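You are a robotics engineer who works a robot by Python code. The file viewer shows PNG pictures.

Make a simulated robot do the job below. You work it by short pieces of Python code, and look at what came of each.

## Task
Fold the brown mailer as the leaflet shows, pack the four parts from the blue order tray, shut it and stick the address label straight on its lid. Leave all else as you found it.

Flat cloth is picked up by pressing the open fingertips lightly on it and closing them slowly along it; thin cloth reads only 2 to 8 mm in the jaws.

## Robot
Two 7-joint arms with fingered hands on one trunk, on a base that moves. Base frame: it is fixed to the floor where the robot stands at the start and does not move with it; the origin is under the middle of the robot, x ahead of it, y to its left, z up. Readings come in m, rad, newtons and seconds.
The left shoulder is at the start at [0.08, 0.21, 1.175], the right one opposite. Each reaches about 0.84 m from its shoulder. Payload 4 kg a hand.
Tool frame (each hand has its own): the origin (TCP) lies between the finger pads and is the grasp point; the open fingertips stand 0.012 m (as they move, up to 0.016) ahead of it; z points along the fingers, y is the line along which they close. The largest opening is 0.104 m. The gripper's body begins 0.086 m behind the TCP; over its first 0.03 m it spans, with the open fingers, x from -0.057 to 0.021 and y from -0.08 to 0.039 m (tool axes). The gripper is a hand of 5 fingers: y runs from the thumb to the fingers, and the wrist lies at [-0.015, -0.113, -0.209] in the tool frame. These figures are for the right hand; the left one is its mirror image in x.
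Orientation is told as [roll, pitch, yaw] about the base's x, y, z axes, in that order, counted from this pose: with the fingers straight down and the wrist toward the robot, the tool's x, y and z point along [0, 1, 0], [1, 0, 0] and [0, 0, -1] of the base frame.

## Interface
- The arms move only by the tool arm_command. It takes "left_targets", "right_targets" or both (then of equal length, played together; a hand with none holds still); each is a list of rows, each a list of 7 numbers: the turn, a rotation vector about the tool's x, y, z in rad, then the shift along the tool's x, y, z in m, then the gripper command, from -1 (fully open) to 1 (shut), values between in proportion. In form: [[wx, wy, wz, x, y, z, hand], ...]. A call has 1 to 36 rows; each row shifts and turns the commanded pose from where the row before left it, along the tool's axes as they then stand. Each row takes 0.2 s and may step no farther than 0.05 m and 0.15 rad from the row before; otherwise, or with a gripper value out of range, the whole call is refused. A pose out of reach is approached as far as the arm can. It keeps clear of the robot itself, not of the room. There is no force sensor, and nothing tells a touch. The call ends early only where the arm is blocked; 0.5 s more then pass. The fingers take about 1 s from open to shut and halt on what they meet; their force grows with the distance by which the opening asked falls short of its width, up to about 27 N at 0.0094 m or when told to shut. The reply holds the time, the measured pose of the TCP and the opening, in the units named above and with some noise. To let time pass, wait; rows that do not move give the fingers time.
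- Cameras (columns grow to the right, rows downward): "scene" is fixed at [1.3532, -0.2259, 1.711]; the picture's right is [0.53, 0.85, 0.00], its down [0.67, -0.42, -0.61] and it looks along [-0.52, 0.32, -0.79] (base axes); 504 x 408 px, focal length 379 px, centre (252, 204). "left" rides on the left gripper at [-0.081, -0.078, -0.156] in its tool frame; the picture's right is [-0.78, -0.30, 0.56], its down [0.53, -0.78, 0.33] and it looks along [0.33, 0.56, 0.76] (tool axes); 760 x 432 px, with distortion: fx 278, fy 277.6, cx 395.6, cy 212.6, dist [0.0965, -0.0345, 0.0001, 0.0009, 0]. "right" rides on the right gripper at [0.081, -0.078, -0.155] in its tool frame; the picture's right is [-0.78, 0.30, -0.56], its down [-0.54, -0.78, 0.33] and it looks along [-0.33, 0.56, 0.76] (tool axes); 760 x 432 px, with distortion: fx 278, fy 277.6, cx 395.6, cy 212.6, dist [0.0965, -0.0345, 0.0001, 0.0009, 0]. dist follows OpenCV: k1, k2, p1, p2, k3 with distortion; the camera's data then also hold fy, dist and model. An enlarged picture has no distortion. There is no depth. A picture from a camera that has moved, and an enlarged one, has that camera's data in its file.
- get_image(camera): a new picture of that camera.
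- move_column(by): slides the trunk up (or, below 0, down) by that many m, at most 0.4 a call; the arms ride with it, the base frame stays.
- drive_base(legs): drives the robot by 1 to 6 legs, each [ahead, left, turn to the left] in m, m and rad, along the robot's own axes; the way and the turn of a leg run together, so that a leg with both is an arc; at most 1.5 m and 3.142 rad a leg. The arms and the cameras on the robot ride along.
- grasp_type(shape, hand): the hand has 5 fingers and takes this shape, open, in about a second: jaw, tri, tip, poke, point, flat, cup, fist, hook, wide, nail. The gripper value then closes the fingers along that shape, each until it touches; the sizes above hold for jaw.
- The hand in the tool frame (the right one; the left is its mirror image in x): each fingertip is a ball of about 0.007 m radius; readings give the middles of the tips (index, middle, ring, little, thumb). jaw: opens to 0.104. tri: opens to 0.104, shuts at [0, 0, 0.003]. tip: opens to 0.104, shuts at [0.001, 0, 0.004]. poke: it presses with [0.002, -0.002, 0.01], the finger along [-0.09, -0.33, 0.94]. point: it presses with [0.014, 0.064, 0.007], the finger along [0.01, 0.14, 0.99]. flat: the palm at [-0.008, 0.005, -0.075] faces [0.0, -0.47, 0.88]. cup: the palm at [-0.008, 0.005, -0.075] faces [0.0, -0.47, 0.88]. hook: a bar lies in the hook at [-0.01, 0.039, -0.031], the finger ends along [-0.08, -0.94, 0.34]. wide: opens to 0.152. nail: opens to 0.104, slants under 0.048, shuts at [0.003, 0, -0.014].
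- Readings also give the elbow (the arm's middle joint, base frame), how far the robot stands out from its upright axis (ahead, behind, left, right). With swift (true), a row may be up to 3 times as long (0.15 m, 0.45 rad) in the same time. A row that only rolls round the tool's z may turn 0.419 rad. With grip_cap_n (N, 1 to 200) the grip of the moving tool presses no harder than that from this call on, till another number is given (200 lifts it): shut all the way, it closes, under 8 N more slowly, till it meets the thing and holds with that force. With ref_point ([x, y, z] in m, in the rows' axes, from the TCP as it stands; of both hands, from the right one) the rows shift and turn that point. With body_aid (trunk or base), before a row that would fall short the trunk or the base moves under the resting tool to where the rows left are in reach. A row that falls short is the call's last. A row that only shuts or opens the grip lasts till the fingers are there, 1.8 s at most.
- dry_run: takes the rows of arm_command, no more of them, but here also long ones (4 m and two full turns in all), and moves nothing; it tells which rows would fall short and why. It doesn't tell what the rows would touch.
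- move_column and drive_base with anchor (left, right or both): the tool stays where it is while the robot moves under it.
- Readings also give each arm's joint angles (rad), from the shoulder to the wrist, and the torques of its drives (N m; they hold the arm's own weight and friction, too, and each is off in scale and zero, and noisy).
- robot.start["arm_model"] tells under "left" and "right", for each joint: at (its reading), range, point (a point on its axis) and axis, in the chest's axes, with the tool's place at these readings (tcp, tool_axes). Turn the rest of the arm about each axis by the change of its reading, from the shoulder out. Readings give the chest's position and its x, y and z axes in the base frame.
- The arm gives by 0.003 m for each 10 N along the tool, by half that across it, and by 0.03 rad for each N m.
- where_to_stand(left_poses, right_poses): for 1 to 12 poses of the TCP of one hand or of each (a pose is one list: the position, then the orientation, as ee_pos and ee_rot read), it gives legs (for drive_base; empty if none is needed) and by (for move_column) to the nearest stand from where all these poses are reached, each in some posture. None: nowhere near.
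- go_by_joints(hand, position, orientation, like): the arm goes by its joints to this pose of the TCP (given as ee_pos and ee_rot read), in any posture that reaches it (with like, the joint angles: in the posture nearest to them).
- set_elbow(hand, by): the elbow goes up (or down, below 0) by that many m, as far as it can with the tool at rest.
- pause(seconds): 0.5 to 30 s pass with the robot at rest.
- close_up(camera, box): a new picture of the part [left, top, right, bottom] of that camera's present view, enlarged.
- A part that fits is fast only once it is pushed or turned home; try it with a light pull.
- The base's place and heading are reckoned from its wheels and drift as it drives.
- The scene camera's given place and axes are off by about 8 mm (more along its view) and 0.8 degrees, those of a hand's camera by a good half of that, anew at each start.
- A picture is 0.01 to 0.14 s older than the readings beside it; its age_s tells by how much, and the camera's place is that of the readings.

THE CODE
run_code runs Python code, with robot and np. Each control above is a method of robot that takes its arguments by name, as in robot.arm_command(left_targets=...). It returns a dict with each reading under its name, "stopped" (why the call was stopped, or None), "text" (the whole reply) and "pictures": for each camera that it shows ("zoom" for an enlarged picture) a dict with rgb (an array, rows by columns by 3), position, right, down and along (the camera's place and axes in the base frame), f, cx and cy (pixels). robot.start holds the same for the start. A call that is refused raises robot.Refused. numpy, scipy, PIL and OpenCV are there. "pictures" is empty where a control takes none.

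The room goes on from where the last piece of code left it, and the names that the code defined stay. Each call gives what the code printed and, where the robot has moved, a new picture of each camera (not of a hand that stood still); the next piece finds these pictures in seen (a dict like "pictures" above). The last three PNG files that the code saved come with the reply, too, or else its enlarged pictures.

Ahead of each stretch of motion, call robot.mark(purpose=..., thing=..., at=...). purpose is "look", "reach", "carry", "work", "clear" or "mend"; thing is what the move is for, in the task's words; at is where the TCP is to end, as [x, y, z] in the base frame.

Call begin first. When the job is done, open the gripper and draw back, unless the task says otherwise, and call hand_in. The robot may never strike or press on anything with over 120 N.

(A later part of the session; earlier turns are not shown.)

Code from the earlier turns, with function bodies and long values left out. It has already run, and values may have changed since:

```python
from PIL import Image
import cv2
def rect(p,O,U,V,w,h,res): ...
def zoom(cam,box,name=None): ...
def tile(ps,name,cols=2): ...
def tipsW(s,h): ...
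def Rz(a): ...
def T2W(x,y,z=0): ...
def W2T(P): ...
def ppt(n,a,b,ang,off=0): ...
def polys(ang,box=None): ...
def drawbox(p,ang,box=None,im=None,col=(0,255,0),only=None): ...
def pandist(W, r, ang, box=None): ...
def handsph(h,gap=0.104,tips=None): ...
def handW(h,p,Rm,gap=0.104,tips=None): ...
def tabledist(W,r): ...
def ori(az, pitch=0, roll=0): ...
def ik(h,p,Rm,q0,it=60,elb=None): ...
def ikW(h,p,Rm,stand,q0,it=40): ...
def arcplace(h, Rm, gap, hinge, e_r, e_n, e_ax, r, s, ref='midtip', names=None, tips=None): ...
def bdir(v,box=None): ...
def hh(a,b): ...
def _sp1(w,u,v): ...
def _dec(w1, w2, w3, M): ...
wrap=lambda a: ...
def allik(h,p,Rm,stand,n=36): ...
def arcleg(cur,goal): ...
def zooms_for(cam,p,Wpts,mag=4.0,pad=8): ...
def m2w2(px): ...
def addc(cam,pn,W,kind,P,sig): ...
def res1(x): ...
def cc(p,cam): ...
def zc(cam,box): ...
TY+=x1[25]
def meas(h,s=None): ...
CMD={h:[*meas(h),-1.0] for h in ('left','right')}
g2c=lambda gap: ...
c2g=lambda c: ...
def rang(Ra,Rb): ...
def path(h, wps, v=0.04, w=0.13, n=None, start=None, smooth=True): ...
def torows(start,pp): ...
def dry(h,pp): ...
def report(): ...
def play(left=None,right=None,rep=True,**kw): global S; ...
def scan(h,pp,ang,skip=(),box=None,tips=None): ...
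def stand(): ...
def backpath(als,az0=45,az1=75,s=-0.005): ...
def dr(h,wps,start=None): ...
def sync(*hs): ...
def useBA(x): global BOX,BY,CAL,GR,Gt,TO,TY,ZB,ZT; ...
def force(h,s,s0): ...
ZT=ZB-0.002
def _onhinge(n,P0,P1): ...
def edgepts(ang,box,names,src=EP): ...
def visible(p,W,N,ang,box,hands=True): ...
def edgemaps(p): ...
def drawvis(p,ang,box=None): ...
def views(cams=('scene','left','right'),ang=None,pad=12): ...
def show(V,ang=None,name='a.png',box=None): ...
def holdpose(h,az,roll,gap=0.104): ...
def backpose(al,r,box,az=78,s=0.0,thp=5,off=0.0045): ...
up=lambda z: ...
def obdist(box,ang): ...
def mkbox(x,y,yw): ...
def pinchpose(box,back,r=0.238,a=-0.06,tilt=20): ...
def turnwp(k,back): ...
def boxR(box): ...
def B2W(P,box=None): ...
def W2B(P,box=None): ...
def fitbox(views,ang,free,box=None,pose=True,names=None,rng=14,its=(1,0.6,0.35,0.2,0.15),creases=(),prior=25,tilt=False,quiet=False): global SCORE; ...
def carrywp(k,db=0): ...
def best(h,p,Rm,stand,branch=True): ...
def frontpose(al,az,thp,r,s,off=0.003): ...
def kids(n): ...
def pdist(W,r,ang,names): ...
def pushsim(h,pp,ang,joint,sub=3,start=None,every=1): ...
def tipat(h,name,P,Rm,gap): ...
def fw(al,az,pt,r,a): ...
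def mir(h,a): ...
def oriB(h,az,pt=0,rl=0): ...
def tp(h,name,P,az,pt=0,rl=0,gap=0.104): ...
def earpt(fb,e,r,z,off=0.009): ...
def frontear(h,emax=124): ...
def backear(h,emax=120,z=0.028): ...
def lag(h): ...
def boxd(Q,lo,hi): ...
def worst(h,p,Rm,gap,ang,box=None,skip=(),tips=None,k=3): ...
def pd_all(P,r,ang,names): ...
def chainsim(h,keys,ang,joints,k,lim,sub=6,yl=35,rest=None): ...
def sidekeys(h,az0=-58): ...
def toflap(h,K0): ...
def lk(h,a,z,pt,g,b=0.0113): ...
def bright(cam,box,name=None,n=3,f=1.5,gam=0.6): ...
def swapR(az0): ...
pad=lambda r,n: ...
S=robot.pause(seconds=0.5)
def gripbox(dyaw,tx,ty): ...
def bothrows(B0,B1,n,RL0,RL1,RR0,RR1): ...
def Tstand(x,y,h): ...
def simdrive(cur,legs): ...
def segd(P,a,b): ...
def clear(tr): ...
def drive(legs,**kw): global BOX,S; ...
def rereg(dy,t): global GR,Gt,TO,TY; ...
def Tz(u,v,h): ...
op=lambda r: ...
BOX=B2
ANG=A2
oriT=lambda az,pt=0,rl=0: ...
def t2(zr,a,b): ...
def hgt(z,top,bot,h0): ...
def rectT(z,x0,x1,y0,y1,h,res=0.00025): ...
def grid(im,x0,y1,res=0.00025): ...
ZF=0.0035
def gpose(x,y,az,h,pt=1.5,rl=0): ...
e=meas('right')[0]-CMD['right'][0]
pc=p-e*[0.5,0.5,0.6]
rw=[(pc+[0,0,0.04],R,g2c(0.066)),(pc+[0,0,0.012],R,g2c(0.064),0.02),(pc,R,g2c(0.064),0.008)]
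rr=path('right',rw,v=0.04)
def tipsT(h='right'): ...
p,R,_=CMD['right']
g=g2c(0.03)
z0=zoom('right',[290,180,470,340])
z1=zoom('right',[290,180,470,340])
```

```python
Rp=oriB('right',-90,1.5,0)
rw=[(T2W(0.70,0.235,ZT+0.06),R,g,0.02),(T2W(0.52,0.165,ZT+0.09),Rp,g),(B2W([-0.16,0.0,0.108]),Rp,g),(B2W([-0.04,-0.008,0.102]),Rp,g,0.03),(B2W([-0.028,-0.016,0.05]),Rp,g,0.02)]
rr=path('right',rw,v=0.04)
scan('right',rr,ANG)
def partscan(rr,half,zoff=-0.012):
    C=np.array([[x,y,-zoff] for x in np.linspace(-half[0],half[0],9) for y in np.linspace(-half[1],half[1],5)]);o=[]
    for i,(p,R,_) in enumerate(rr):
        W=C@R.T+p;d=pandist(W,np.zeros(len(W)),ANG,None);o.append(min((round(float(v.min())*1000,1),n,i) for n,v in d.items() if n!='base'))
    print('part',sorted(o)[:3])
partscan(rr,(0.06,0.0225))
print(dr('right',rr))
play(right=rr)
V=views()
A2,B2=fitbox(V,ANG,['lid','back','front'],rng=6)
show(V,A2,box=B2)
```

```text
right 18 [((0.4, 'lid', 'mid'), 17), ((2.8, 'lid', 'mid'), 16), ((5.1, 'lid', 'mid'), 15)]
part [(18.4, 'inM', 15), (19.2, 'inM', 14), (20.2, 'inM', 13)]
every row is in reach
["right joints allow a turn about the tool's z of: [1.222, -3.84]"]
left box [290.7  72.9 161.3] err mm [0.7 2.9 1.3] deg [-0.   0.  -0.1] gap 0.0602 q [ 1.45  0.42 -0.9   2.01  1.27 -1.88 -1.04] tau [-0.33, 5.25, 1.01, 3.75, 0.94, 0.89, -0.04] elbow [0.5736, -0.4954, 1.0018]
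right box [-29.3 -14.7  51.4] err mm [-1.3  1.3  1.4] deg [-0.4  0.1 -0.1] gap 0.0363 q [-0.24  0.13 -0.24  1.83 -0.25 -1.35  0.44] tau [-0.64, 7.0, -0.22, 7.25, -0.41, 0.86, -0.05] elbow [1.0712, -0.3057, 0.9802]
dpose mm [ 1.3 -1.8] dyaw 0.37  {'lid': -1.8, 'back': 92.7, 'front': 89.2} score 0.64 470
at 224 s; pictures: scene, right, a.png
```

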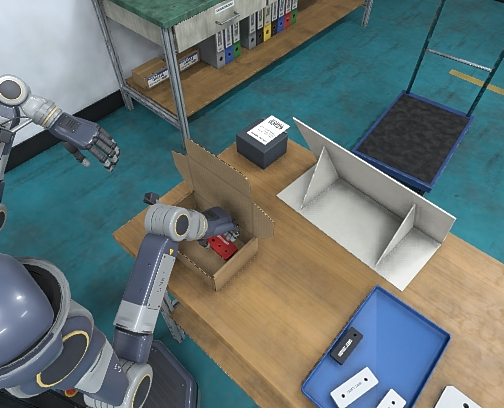

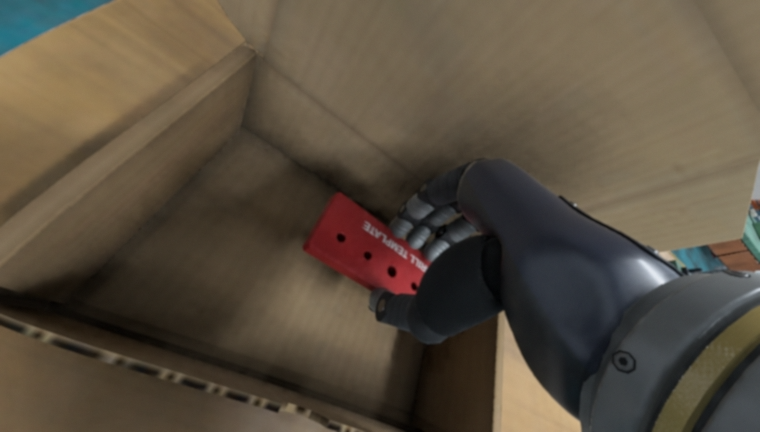

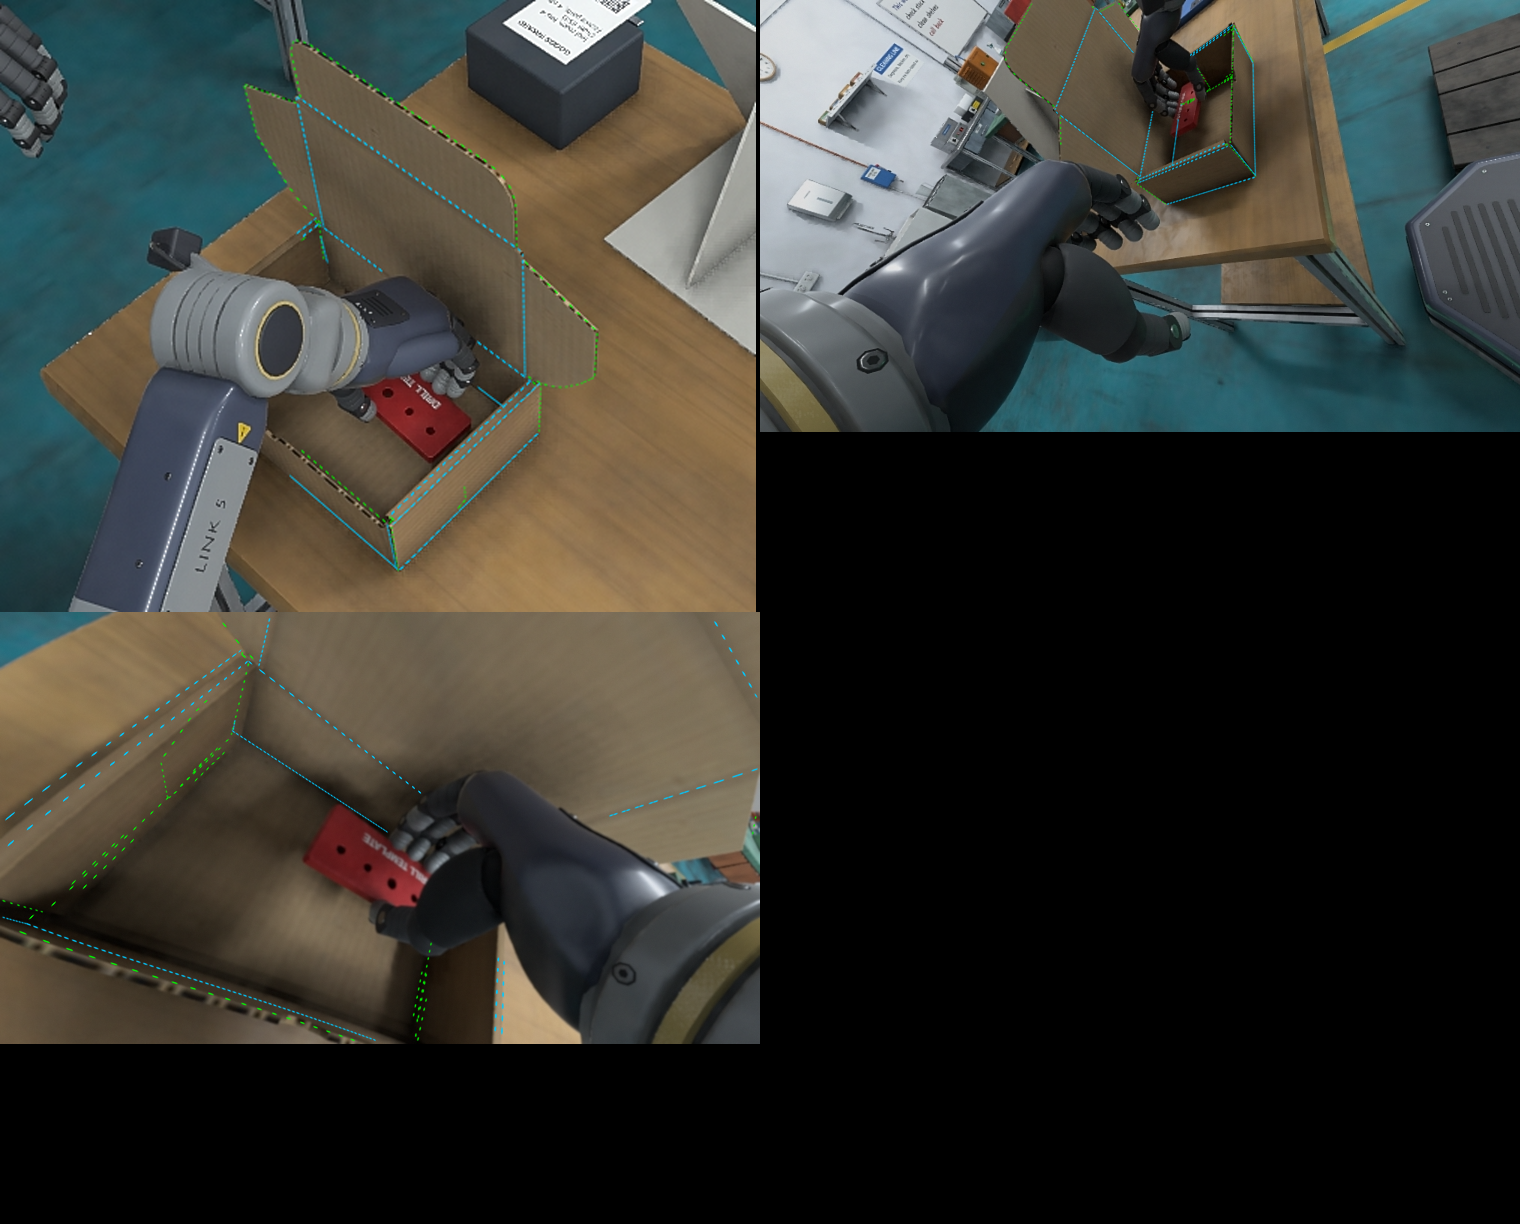

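```python
pt=B2W([-0.03,-0.012,0.0105])
rr=path('right',[(pt+[0,0,0.012],Rp,g,0.015),(pt,Rp,g,0.006)]);rr+=[rr[-1]]
play(right=rr,rep=False)
print(W2B(meas('right')[0]).round(4))
robot.mark(purpose='clear',thing='red drill template',at=list(map(float,pt+[0,0,0.09])))
g2=g2c(0.052)
play(right=[(pt,Rp,g2)],rep=False)
pb,Rb=gpose(0.6345,0.1705,88.7,ZF+0.0095)
rw=[(pt+[0,0,0.03]+bdir([0,0.002,0]),Rp,g2,0.02),(B2W([-0.045,0.002,0.10]),Rp,g2),(B2W([-0.17,0.0,0.108]),Rp,g2c(0.075)),(T2W(0.56,0.16,ZT+0.085),Rb,g2c(0.1)),(pb+[0,0,0.028],Rb,g2c(0.102),0.03)]
rr=path('right',rw,v=0.048)
scan('right',rr,ANG)
robot.mark(purpose='reach',thing='black setting block',at=list(map(float,pb)))
play(right=rr)
print(tipsT())
pr=cc(robot.get_image(camera='right')['pictures']['right'],'right')
Image.fromarray(grid(rectT(pr,0.6,0.81,0.06,0.24,0.014),0.6,0.24)).save('a.png')
```

```text
["right joints allow a turn about the tool's z of: [2.967, -3.84]"]
[-0.029  -0.0124  0.0174]
["right joints allow a turn about the tool's z of: [2.967, -3.84]"]
right 14 [((-0.3, 'back', 'mid'), 0), ((1.3, 'lid', 'mid'), 1), ((1.5, 'tray', 'thtip'), 13)]
["right joints allow a turn about the tool's z of: [3.316, -1.92]"]
left box [289.2  71.9 159.4] err mm [-0.8  1.9 -0.6] deg [-0.   0.  -0.1] gap 0.0602 q [ 1.45  0.42 -0.9   2.01  1.27 -1.88 -1.04] tau [-1.01, 5.37, 1.07, 3.6, 0.9, 0.89, -0.01] elbow [0.5769, -0.4995, 1.0046]
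right box [-421.3  -30.3   38.4] err mm [-0.8  0.6 -1.6] deg [-0.1  0.2  0.1] gap 0.0987 q [ 0.52  0.43  0.3   1.43  0.37 -1.38 -0.82] tau [-0.98, 9.94, -0.92, 6.95, 0.6, 0.59, -0.01] elbow [1.0904, -0.2136, 0.9988]
[[630.3 228.1  37.9]
 [647.6 227.8  36.2]
 [663.  228.4  39.7]
 [680.6 223.6  58.3]
 [634.1 111.8  35.7]]
at 231 s; pictures: scene, right, a.png
```

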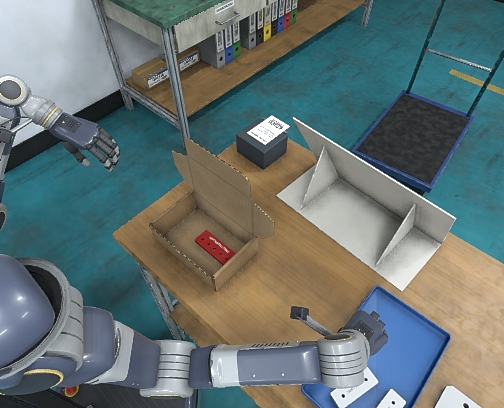

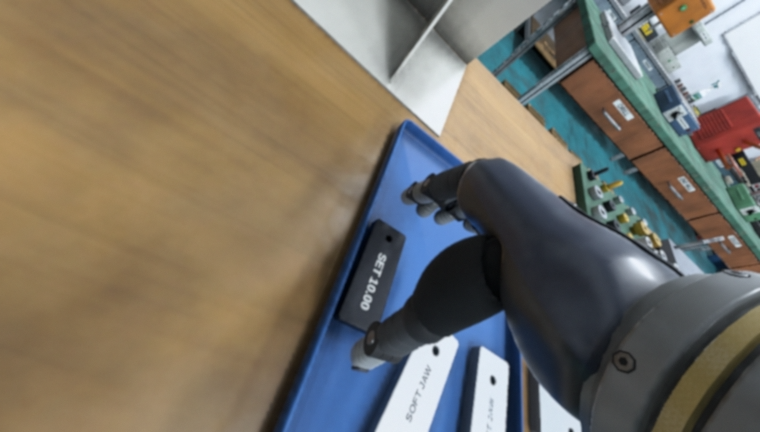

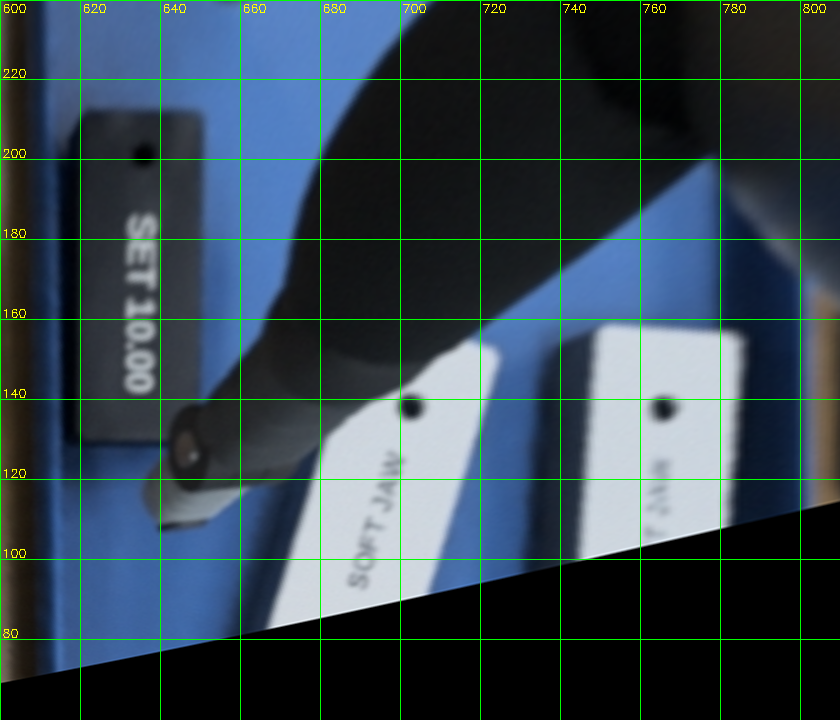

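```python
p,R,g=CMD['right']
p=p+Rz(TY)@[-0.002,0.001,-0.027]
rr=path('right',[(p+[0,0,0.008],R,g,0.012),(p,R,g,0.008)])
play(right=rr,rep=False);print(tipsT())
g=g2c(0.068)
play(right=[(p,R,g2c(0.086)),(p,R,g)],rep=False)
print(S['right_finger_gap'],tipsT())
z0=zoom('right',[290,150,520,400])
robot.mark(purpose='carry',thing='black setting block',at=list(map(float,B2W([0.075,0,0.012]))))
play(right=path('right',[(p+[0,0,0.03]+Rz(TY)@[0.002,0,0],R,g)],n=4))
print(S['right_finger_gap'],tipsT())
z1=zoom('right',[290,150,520,400])
tile([z0['rgb'],z1['rgb']],'a.png',2)
V=views(('scene','left'))
A2,B2=fitbox(V,ANG,['lid','back','front'],rng=8)
zs=V[0]
im=rect(zs,B2W([0.13,-0.09,0.01],B2),-boxR(B2)[:,0],boxR(B2)[:,1],0.26,0.18,0.00025);Image.fromarray(im).save('b.png')
```

```text
["right joints allow a turn about the tool's z of: [3.142, -1.745]"]
[[627.9 229.4  11.4]
 [645.2 229.1   9.7]
 [660.5 229.6  13.2]
 [678.2 224.9  31.8]
 [631.6 113.    9.2]]
["right joints allow a turn about the tool's z of: [3.142, -1.745]"]
0.0823 [[627.9 219.5  10.3]
 [645.2 219.1  10.4]
 [660.1 214.5  12.7]
 [676.4 215.   27.5]
 [632.  123.    9.5]]
["right joints allow a turn about the tool's z of: [3.316, -1.92]"]
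left box [289.1  71.7 159.4] err mm [-0.9  1.7 -0.6] deg [-0.1  0.1 -0.1] gap 0.0602 q [ 1.45  0.42 -0.9   2.01  1.27 -1.88 -1.04] tau [-0.15, 5.34, 1.13, 4.17, 0.98, 0.83, 0.0] elbow [0.5769, -0.4995, 1.0046]
right box [-421.7  -32.3   40.6] err mm [-1.1 -0.4 -2.4] deg [-0.1  0.2  0. ] gap 0.0795 q [ 0.53  0.43  0.3   1.44  0.37 -1.39 -0.82] tau [-0.31, 11.66, -0.81, 7.25, 0.72, 0.6, -0.02] elbow [1.0936, -0.2173, 0.9984]
0.0795 [[631.2 220.   39.6]
 [647.8 219.2  38.9]
 [663.1 214.2  40.7]
 [679.8 214.2  55.8]
 [634.6 127.4  37.9]]
dpose mm [ 0.4 -1.8] dyaw 0.49  {'lid': -1.4, 'back': 92.4, 'front': 88.9} score 0.72 496
at 234 s; pictures: scene, right, a.png, b.png
```

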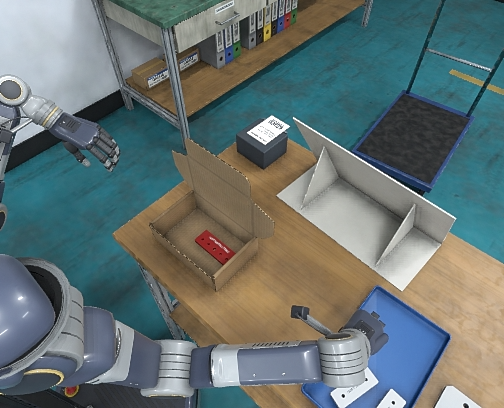

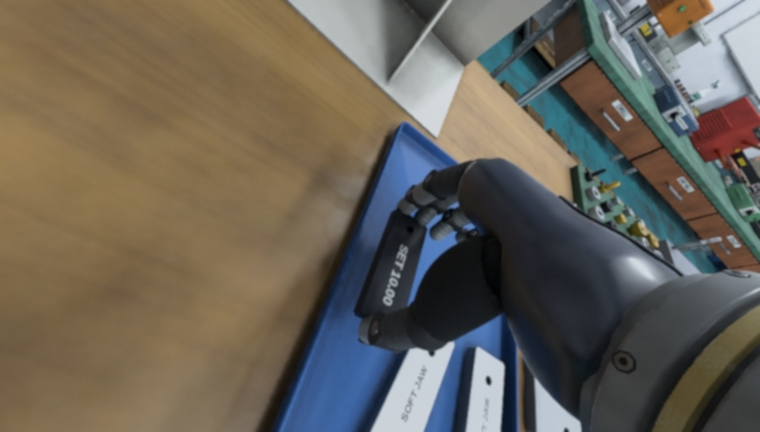

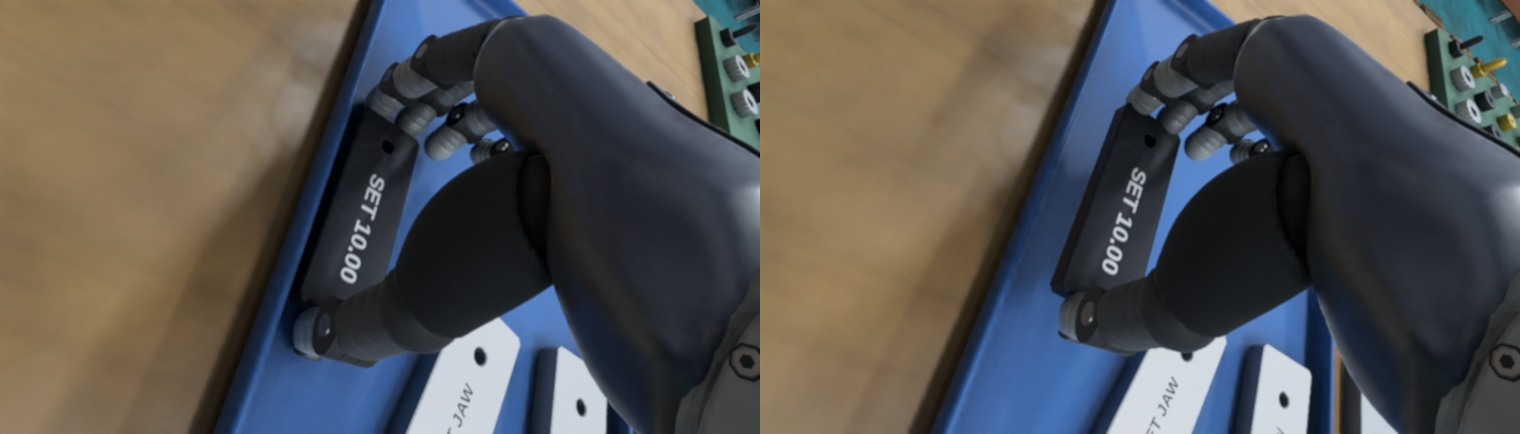

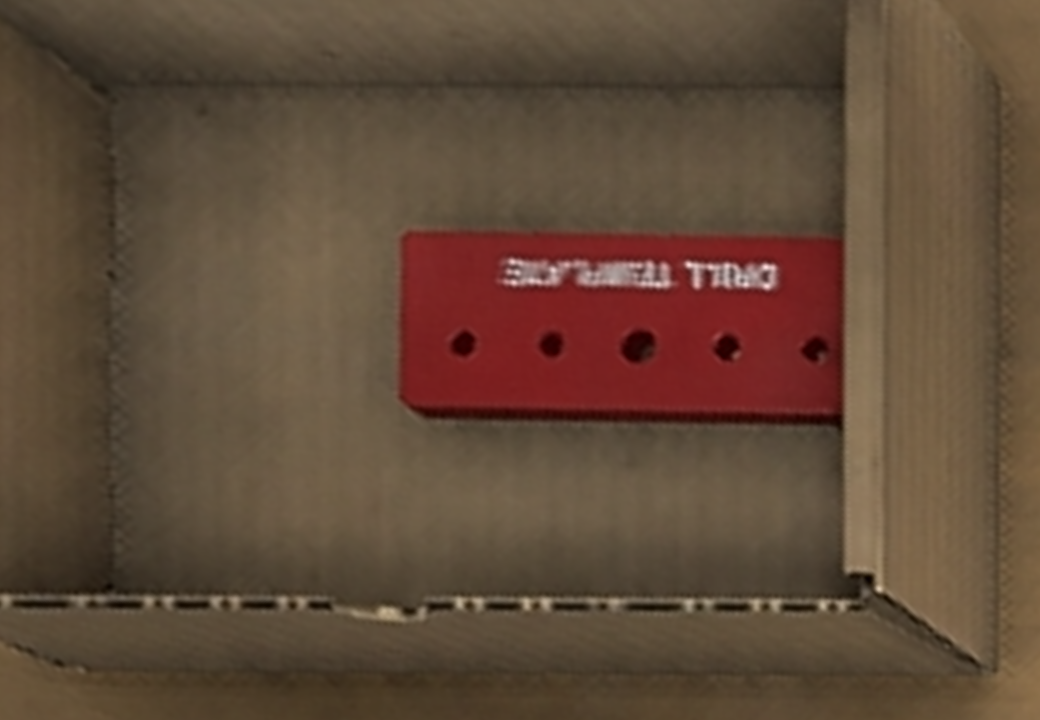

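```python
BOX={'p':(BOX['p']+B2['p'])/2,'yaw':(BOX['yaw']+B2['yaw'])/2};BY=np.degrees(BOX['yaw']);ANG={**ANG,'lid':-1,'back':92,'front':87.5}
Rp=oriB('right',-90,1.5,0)
pt=B2W([0.074,0.007,0.0125])
rw=[(T2W(0.60,0.16,ZT+0.065),R,g,0.025),(T2W(0.48,0.14,ZT+0.098),Rp,g),(B2W([-0.14,0.014,0.112]),Rp,g),(B2W([0.045,0.012,0.105]),Rp,g,0.035),(B2W([0.074,0.008,0.06]),Rp,g,0.02),(pt+[0,0,0.012],Rp,g,0.016)]
rr=path('right',rw,v=0.04)
scan('right',[(a,b,g2c(0.083)) for a,b,c in rr],ANG);partscan(rr,(0.016,0.042),-0.016)
print(min(hh((*CMD['left'][:2],0.06),(b[0],b[1],0.08)) for b in rr))
print(dr('right',rr))
play(right=rr)
zoom('right',[200,100,520,432],'a.png');zoom('left',[370,40,500,200],'b.png');
```

```text
right 19 [((11.5, 'back', 'mid'), 18), ((11.5, 'front', 'thtip'), 17), ((11.9, 'front', 'thtip'), 16)]
part [(18.6, 'earBP', 17), (18.8, 'earBP', 16), (18.9, 'earBP', 18)]
(np.float64(62.3), 'idx', 'cam')
every row is in reach
["right joints allow a turn about the tool's z of: [2.618, -3.84]"]
left box [290.2  71.9 159.8] err mm [ 0.1  2.3 -0.2] deg [-0.1  0.  -0.2] gap 0.0602 q [ 1.45  0.42 -0.9   2.01  1.27 -1.88 -1.04] tau [-0.56, 5.84, 1.42, 3.45, 0.94, 0.86, 0.03] elbow [0.5769, -0.4995, 1.0046]
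right box [71.8  6.1 25.7] err mm [-2.2 -0.9  1.2] deg [-0.2  0.1 -0.1] gap 0.0795 q [-0.45  0.23 -0.38  1.64 -0.39 -1.38  0.8 ] tau [-0.82, 8.23, -0.09, 7.86, -0.84, 0.76, 0.02] elbow [1.0498, -0.2812, 0.9836]
at 239 s; pictures: scene, right, a.png, b.png
```

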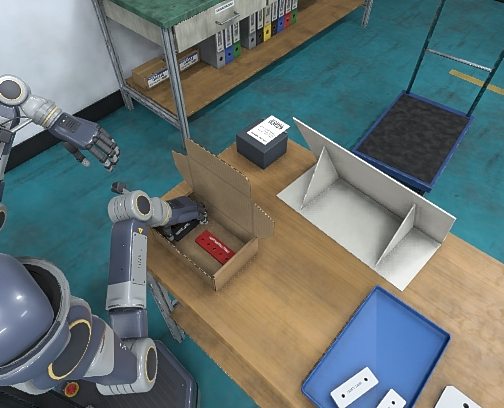

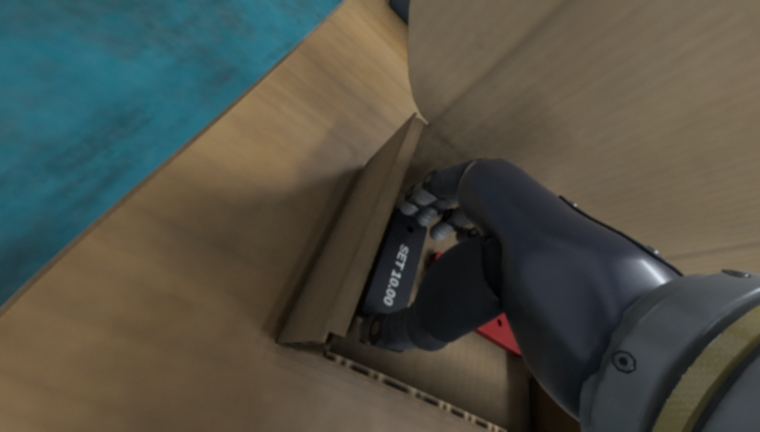

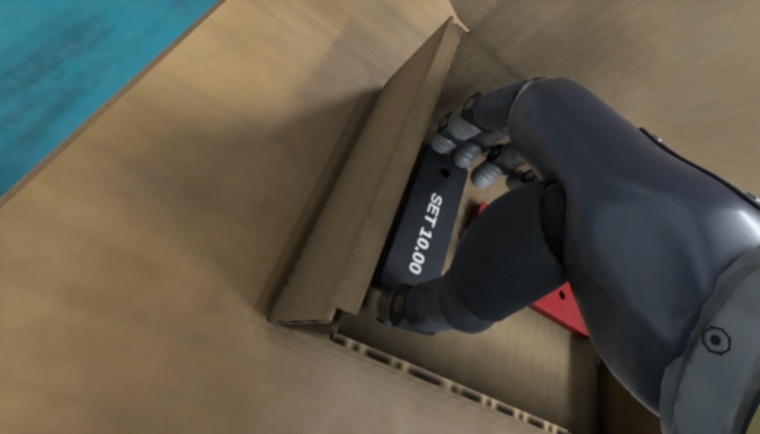

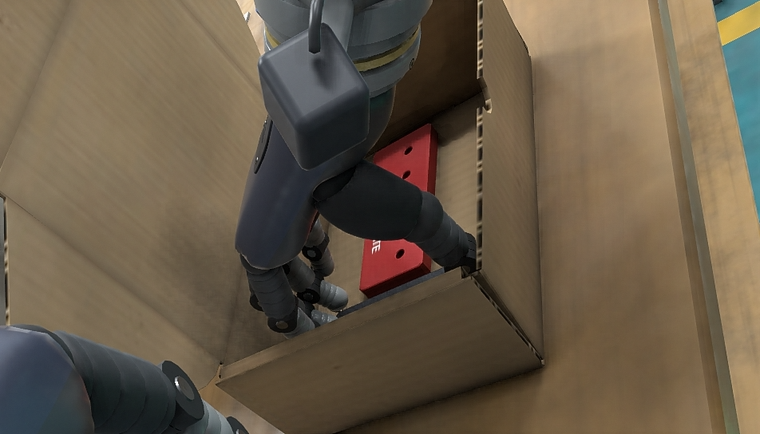

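```python
pt=B2W([0.0745,0.007,0.0105])
rr=path('right',[(pt,Rp,g,0.007)]);rr+=[rr[-1]]
g2=g2c(0.093)
pw,Rw=gpose(0.6935,0.1095,-17,ZF+0.0095)
rw=[(pt+[0,0,0.035],Rp,g2,0.02),(B2W([0.05,0.01,0.103]),Rp,g2c(0.085)),(B2W([-0.13,0.025,0.112]),oriT(75,1.5),g2c(0.07)),(T2W(0.60,0.115,ZT+0.085),oriT(5,1.5),g2c(0.056)),(pw+[0,0,0.03],Rw,g2c(0.054),0.03)]
r2=path('right',rw,v=0.048,start=(pt,Rp,g2))
scan('right',r2,ANG)
t=dr('right',rr+r2);print(t)
assert 'every row' in t
play(right=rr,rep=False)
print(W2B(meas('right')[0]).round(4))
robot.mark(purpose='clear',thing='black setting block',at=list(map(float,pt+[0,0,0.09])))
play(right=[(pt,Rp,g2)],rep=False)
robot.mark(purpose='reach',thing='first soft jaw',at=list(map(float,pw)))
play(right=r2)
print(tipsT())
pr=cc(robot.get_image(camera='right')['pictures']['right'],'right')
Image.fromarray(grid(rectT(pr,0.6,0.81,0.02,0.2,0.014),0.6,0.2)).save('a.png')
```

```text
right 23 [((4.1, 'tray', 'thtip'), 22), ((6.5, 'front', 'thtip'), 0), ((7.4, 'front', 'thtip'), 1)]
every row is in reach
["right joints allow a turn about the tool's z of: [2.443, -3.84]"]
[0.0721 0.0065 0.0127]
["right joints allow a turn about the tool's z of: [2.443, -3.84]"]
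["right joints allow a turn about the tool's z of: [1.745, -4.014]"]
left box [289.7  72.4 160.6] err mm [-0.4  2.8  0.6] deg [-0.   0.  -0.1] gap 0.0602 q [ 1.45  0.42 -0.9   2.01  1.27 -1.88 -1.04] tau [0.07, 5.09, 1.37, 3.66, 0.9, 0.83, -0.02] elbow [0.5759, -0.4985, 1.0]
right box [-482.7   33.7   39.8] err mm [-3.1  0.6 -2.2] deg [-0.2  0.2 -0. ] gap 0.054 q [ 0.33  0.49  0.23  1.34 -0.75 -1.59  1.19] tau [-0.97, 10.05, -1.46, 6.78, -0.91, 0.22, -0.05] elbow [1.0749, -0.1941, 1.0058]
[[731.4 104.8  37.9]
 [726.1  88.6  37.5]
 [722.2  73.1  41.1]
 [719.   58.5  54.6]
 [663.7 119.4  37.2]]
at 246 s; pictures: scene, right, a.png
```

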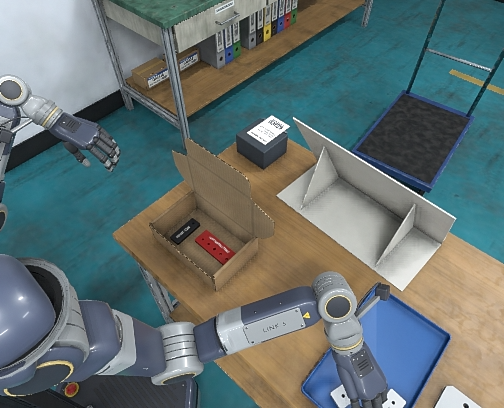

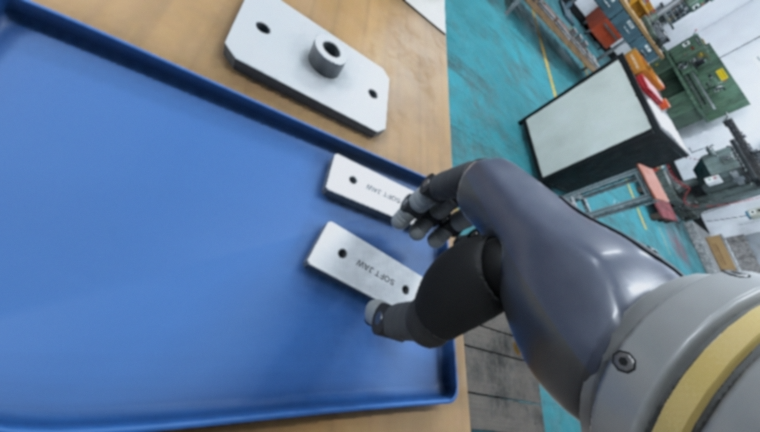

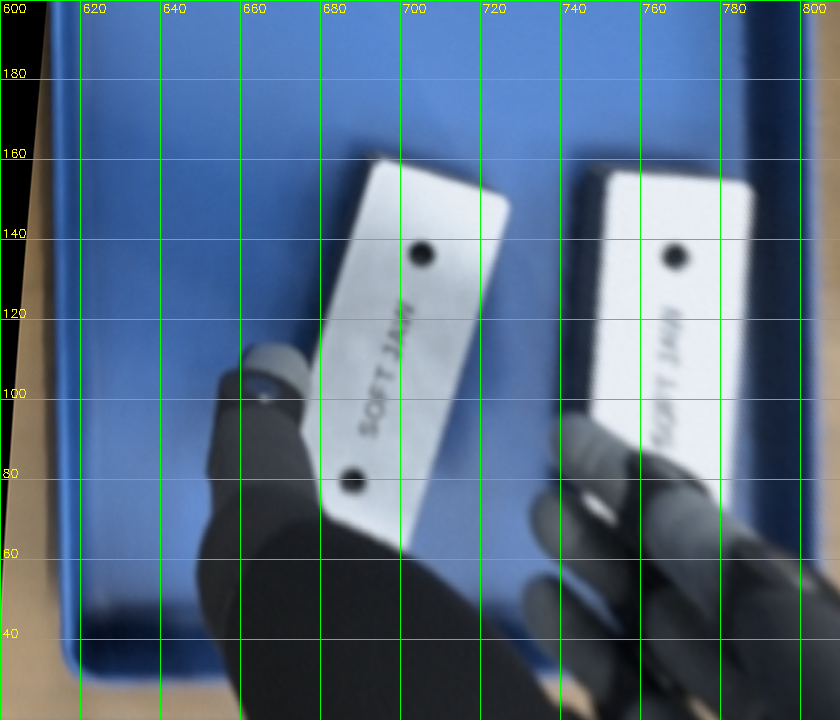

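```python
p,R,g=CMD['right']
p=p+Rz(TY)@[0.0,-0.001,-0.0285]
rr=path('right',[(p+[0,0,0.008],R,g,0.012),(p,R,g,0.008)])
play(right=rr,rep=False);print(tipsT())
g=g2c(0.02)
play(right=[(p,R,g2c(0.038)),(p,R,g)],rep=False)
print(S['right_finger_gap'],tipsT());GP=meas('right');print(W2T(GP[0])-[0,0,ZT])
z0=zoom('right',[290,150,520,400])
robot.mark(purpose='carry',thing='first soft jaw',at=list(map(float,B2W([-0.03,-0.012,0.022]))))
play(right=path('right',[(p+[0,0,0.034],R,g)],n=4))
print(S['right_finger_gap'],tipsT())
z1=zoom('right',[290,150,520,400])
tile([z0['rgb'],z1['rgb']],'a.png',2)
V=views(('scene','left'))
A2,B2=fitbox(V,ANG,['lid','back','front'],rng=8)
def boxtop(v,b,h=0.01,name='b.png'):
    im=rect(v,B2W([0.13,-0.09,h],b),-boxR(b)[:,0],boxR(b)[:,1],0.26,0.18,0.00025)
    for a in np.arange(-0.12,0.121,0.02): u=int((0.13-a)/0.00025);cv2.line(im,(u,0),(u,720),(0,160,0),1);cv2.putText(im,'%.0f'%(a*1000),(u+2,12),0,0.4,(255,255,0))
    for bb in np.arange(-0.08,0.081,0.02): u=int((bb+0.09)/0.00025);cv2.line(im,(0,u),(1040,u),(0,160,0),1);cv2.putText(im,'%.0f'%(bb*1000),(2,u-2),0,0.4,(255,255,0))
    Image.fromarray(im).save(name)
boxtop(V[0],B2)
```

```text
["right joints allow a turn about the tool's z of: [1.571, -3.665]"]
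[[731.1 103.7  11.7]
 [725.8  87.6  11.3]
 [721.9  72.1  14.8]
 [718.7  57.4  28.2]
 [663.2 117.9  10.7]]
["right joints allow a turn about the tool's z of: [1.571, -3.665]"]
0.0296 [[719.2 107.8  10.6]
 [714.2  90.1  10.7]
 [710.3  74.9  14.3]
 [702.4  62.1  26.4]
 [674.9 114.9  11.5]]
[0.6963 0.1078 0.0142]
["right joints allow a turn about the tool's z of: [1.92, -4.189]"]
left box [290.8  72.6 161.1] err mm [0.7 3.  1.1] deg [-0.   0.1 -0.1] gap 0.0602 q [ 1.45  0.42 -0.9   2.01  1.27 -1.88 -1.04] tau [-0.65, 5.96, 1.22, 3.73, 0.95, 0.83, -0.04] elbow [0.5759, -0.4985, 1.0]
right box [-481.5   35.    45.7] err mm [-1.9  1.  -1.8] deg [-0.2  0.1  0. ] gap 0.0284 q [ 0.32  0.49  0.23  1.36 -0.75 -1.61  1.18] tau [-0.8, 10.99, -1.48, 6.95, -0.97, 0.25, 0.0] elbow [1.0732, -0.1964, 1.0056]
0.0284 [[718.2 107.4  43.1]
 [713.6  90.3  43.3]
 [708.5  75.   47.7]
 [701.4  61.8  59. ]
 [673.1 114.   44.4]]
dpose mm [ 0.2 -0.8] dyaw 0.25  {'lid': -1.2, 'back': 92.2, 'front': 89.1} score 0.75 496
at 251 s; pictures: scene, right, a.png, b.png
```

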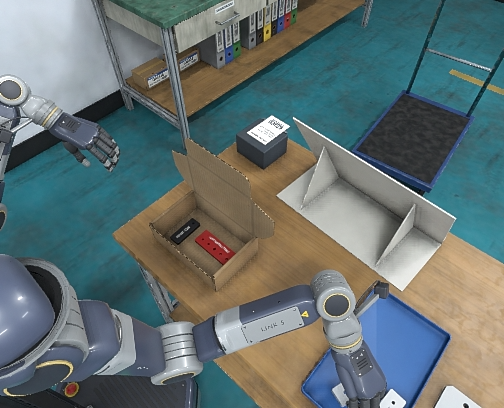

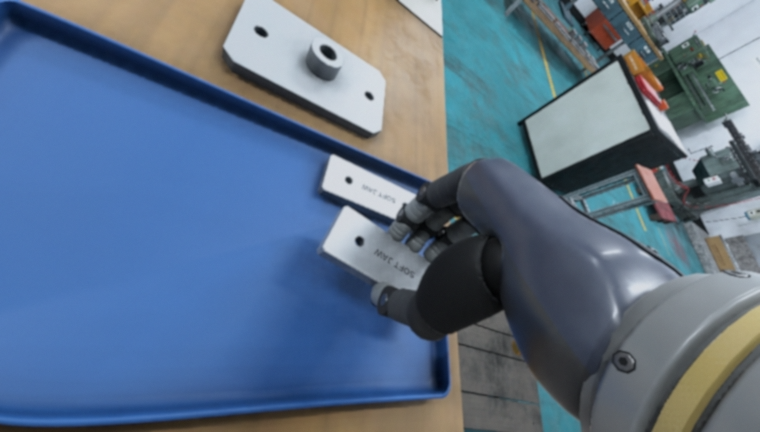

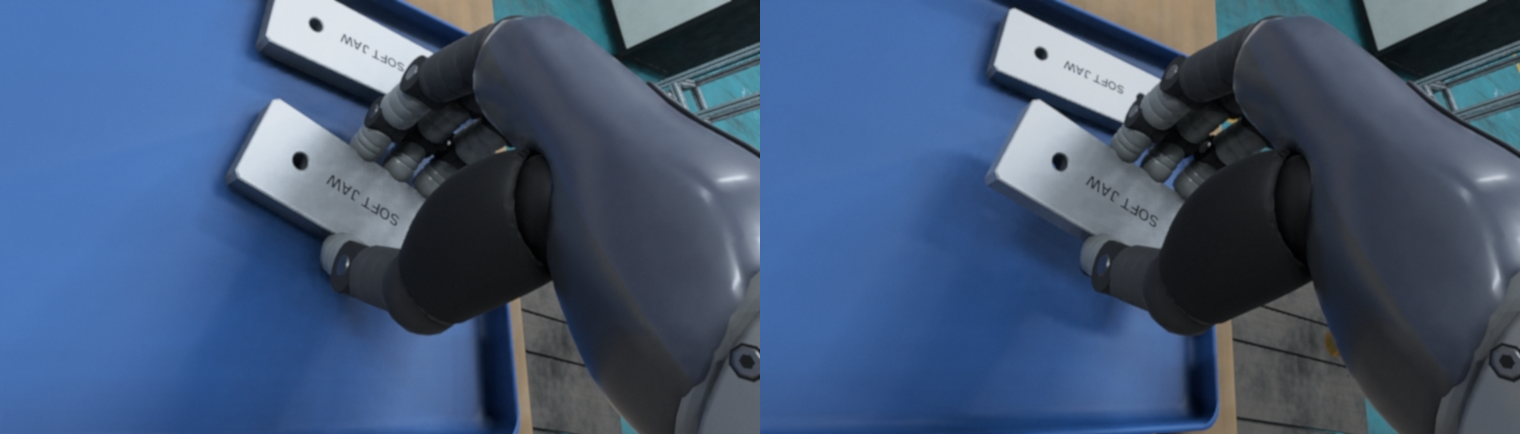

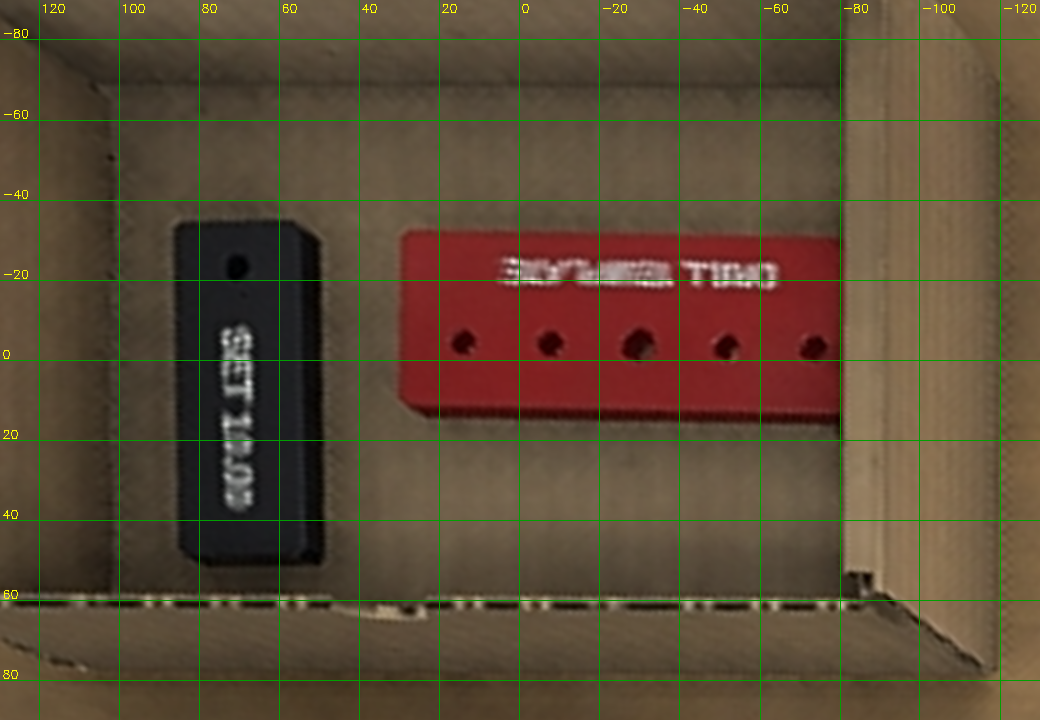

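```python
BOX={'p':(BOX['p']+B2['p'])/2,'yaw':(BOX['yaw']+B2['yaw'])/2};BY=np.degrees(BOX['yaw'])
Rp=oriB('right',-90.5,1.5,0)
pt=B2W([-0.029,-0.011,0.0215])
rw=[(T2W(0.665,0.11,ZT+0.07),oriT(-8,1.5),g,0.025),(B2W([-0.17,0.015,0.112]),oriT(72,1.5),g),(B2W([-0.045,-0.002,0.104]),Rp,g,0.03),(B2W([-0.029,-0.009,0.06]),Rp,g,0.02),(pt+[0,0,0.01],Rp,g,0.016),(pt,Rp,g,0.006)]
rr=path('right',rw,v=0.04,w=0.11);rr+=[rr[-1]]
scan('right',[(a,b,g2c(0.033)) for a,b,c in rr],ANG);partscan(rr,(0.05,0.018),-0.013)
t=dr('right',rr);print(t);assert 'every row' in t
play(right=rr)
zoom('right',[250,120,520,400],'a.png');zoom('left',[390,50,490,170],'b.png');
```

```text
right 26 [((5.0, 'lid', 'mid'), 22), ((5.2, 'back', 'mid'), 23), ((5.3, 'back', 'mid'), 24)]
part [(21.0, 'inM', 17), (23.6, 'rimM', 16), (23.7, 'inM', 18)]
every row is in reach
["right joints allow a turn about the tool's z of: [2.967, -3.84]"]
left box [292.   72.2 161.4] err mm [1.8 2.8 1.4] deg [-0.   0.1 -0.1] gap 0.0602 q [ 1.45  0.42 -0.9   2.01  1.27 -1.88 -1.04] tau [-0.87, 4.99, 0.94, 3.68, 0.87, 0.94, -0.03] elbow [0.5734, -0.4983, 1.0011]
right box [-29.1 -11.2  21.4] err mm [-0.1 -0.2 -0.1] deg [-0.   0.4 -0.2] gap 0.0284 q [-0.22  0.08 -0.26  1.78 -0.28 -1.24  0.48] tau [-1.13, 6.17, -0.59, 6.08, -0.19, 0.41, -0.02] elbow [1.0809, -0.3175, 0.9818]
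at 256 s; pictures: scene, right, a.png, b.png
```

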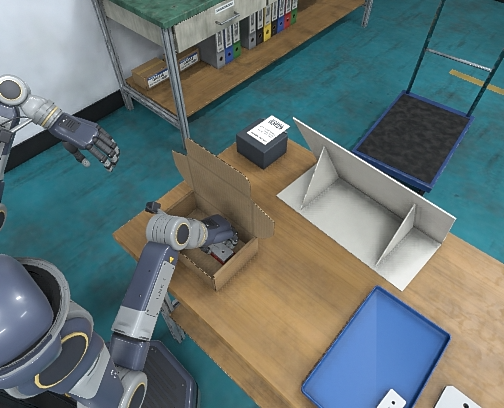

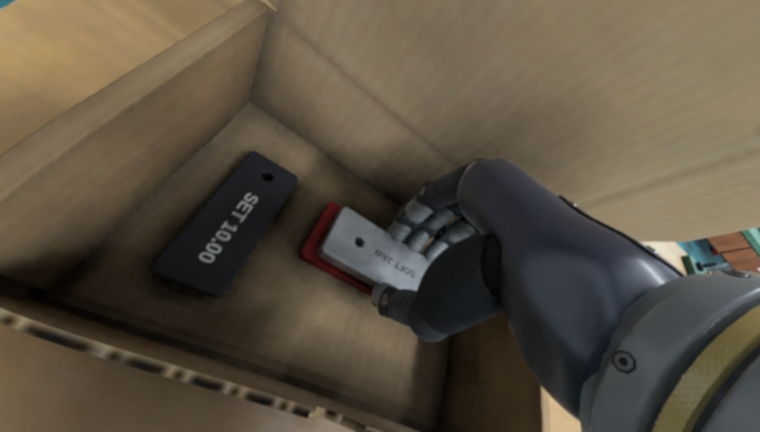

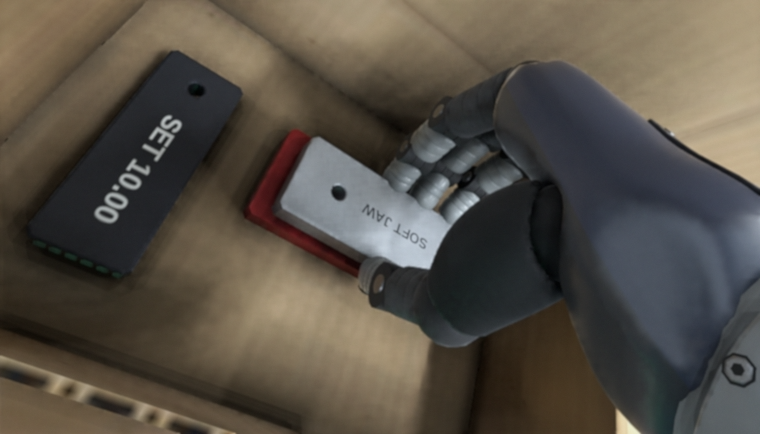

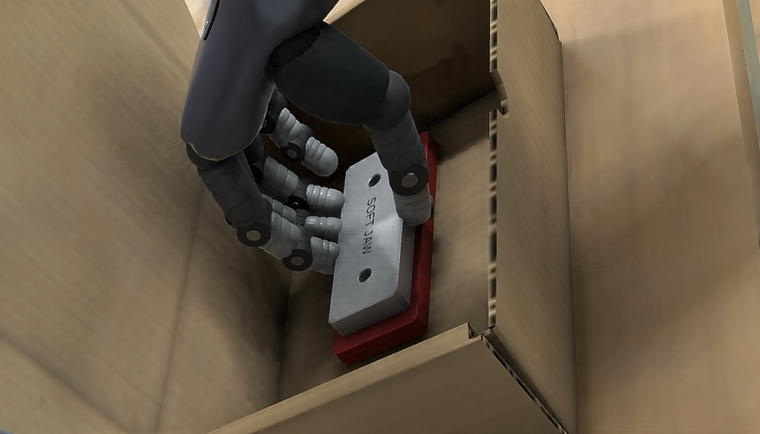

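```python
g2=g2c(0.046)
robot.mark(purpose='clear',thing='first soft jaw',at=list(map(float,pt+[0,0,0.08])))
play(right=[(pt,Rp,g2)],rep=False)
pw,Rw=gpose(0.7565,0.1078,92,ZF+0.0095,pt=1.0)
rw=[(pt+[0,0,0.03]+bdir([0,0.002,0]),Rp,g2,0.02),(B2W([-0.045,0.004,0.103]),Rp,g2c(0.05)),(B2W([-0.19,0.012,0.108]),Rp,g2c(0.085)),(T2W(0.67,0.112,ZT+0.08),Rw,-1),(pw+[0,0,0.026],Rw,-1,0.03)]
r2=path('right',rw,v=0.048)
scan('right',r2,ANG,skip=('tray',))
robot.mark(purpose='reach',thing='second soft jaw',at=list(map(float,pw)))
play(right=r2)
print(tipsT())
pr=cc(robot.get_image(camera='right')['pictures']['right'],'right')
zr=zc('right',[290,150,520,400])
Image.fromarray(grid(rectT(zr,0.70,0.83,0.02,0.2,0.014,0.0002),0.70,0.2,0.0002)).save('a.png')
```

```text
["right joints allow a turn about the tool's z of: [2.967, -3.84]"]
right 17 [((1.9, 'lid', 'mid'), 0), ((3.7, 'lid', 'mid'), 1), ((13.1, 'lid', 'mid'), 2)]
["right joints allow a turn about the tool's z of: [3.142, -1.047]"]
left box [289.7  71.7 161.2] err mm [-0.4  2.2  1.2] deg [-0.   0.1 -0.1] gap 0.0602 q [ 1.45  0.42 -0.9   2.01  1.27 -1.88 -1.04] tau [-0.5, 5.6, 1.53, 3.93, 0.84, 0.91, 0.07] elbow [0.5765, -0.4979, 1.0009]
right box [-545.    37.    35.8] err mm [-2.4  0.4 -2.2] deg [-0.3  0.2 -0.3] gap 0.1038 q [ 0.84  0.65  0.37  1.12  0.4  -1.49 -1.2 ] tau [-1.27, 12.39, -0.97, 6.66, 0.73, 0.33, 0.03] elbow [1.1537, -0.1711, 1.0299]
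[[750.7 165.2  34.7]
 [768.3 166.9  34.1]
 [785.  167.4  37.3]
 [800.8 162.3  54.9]
 [760.9  47.3  33.8]]
at 261 s; pictures: scene, right, a.png
```

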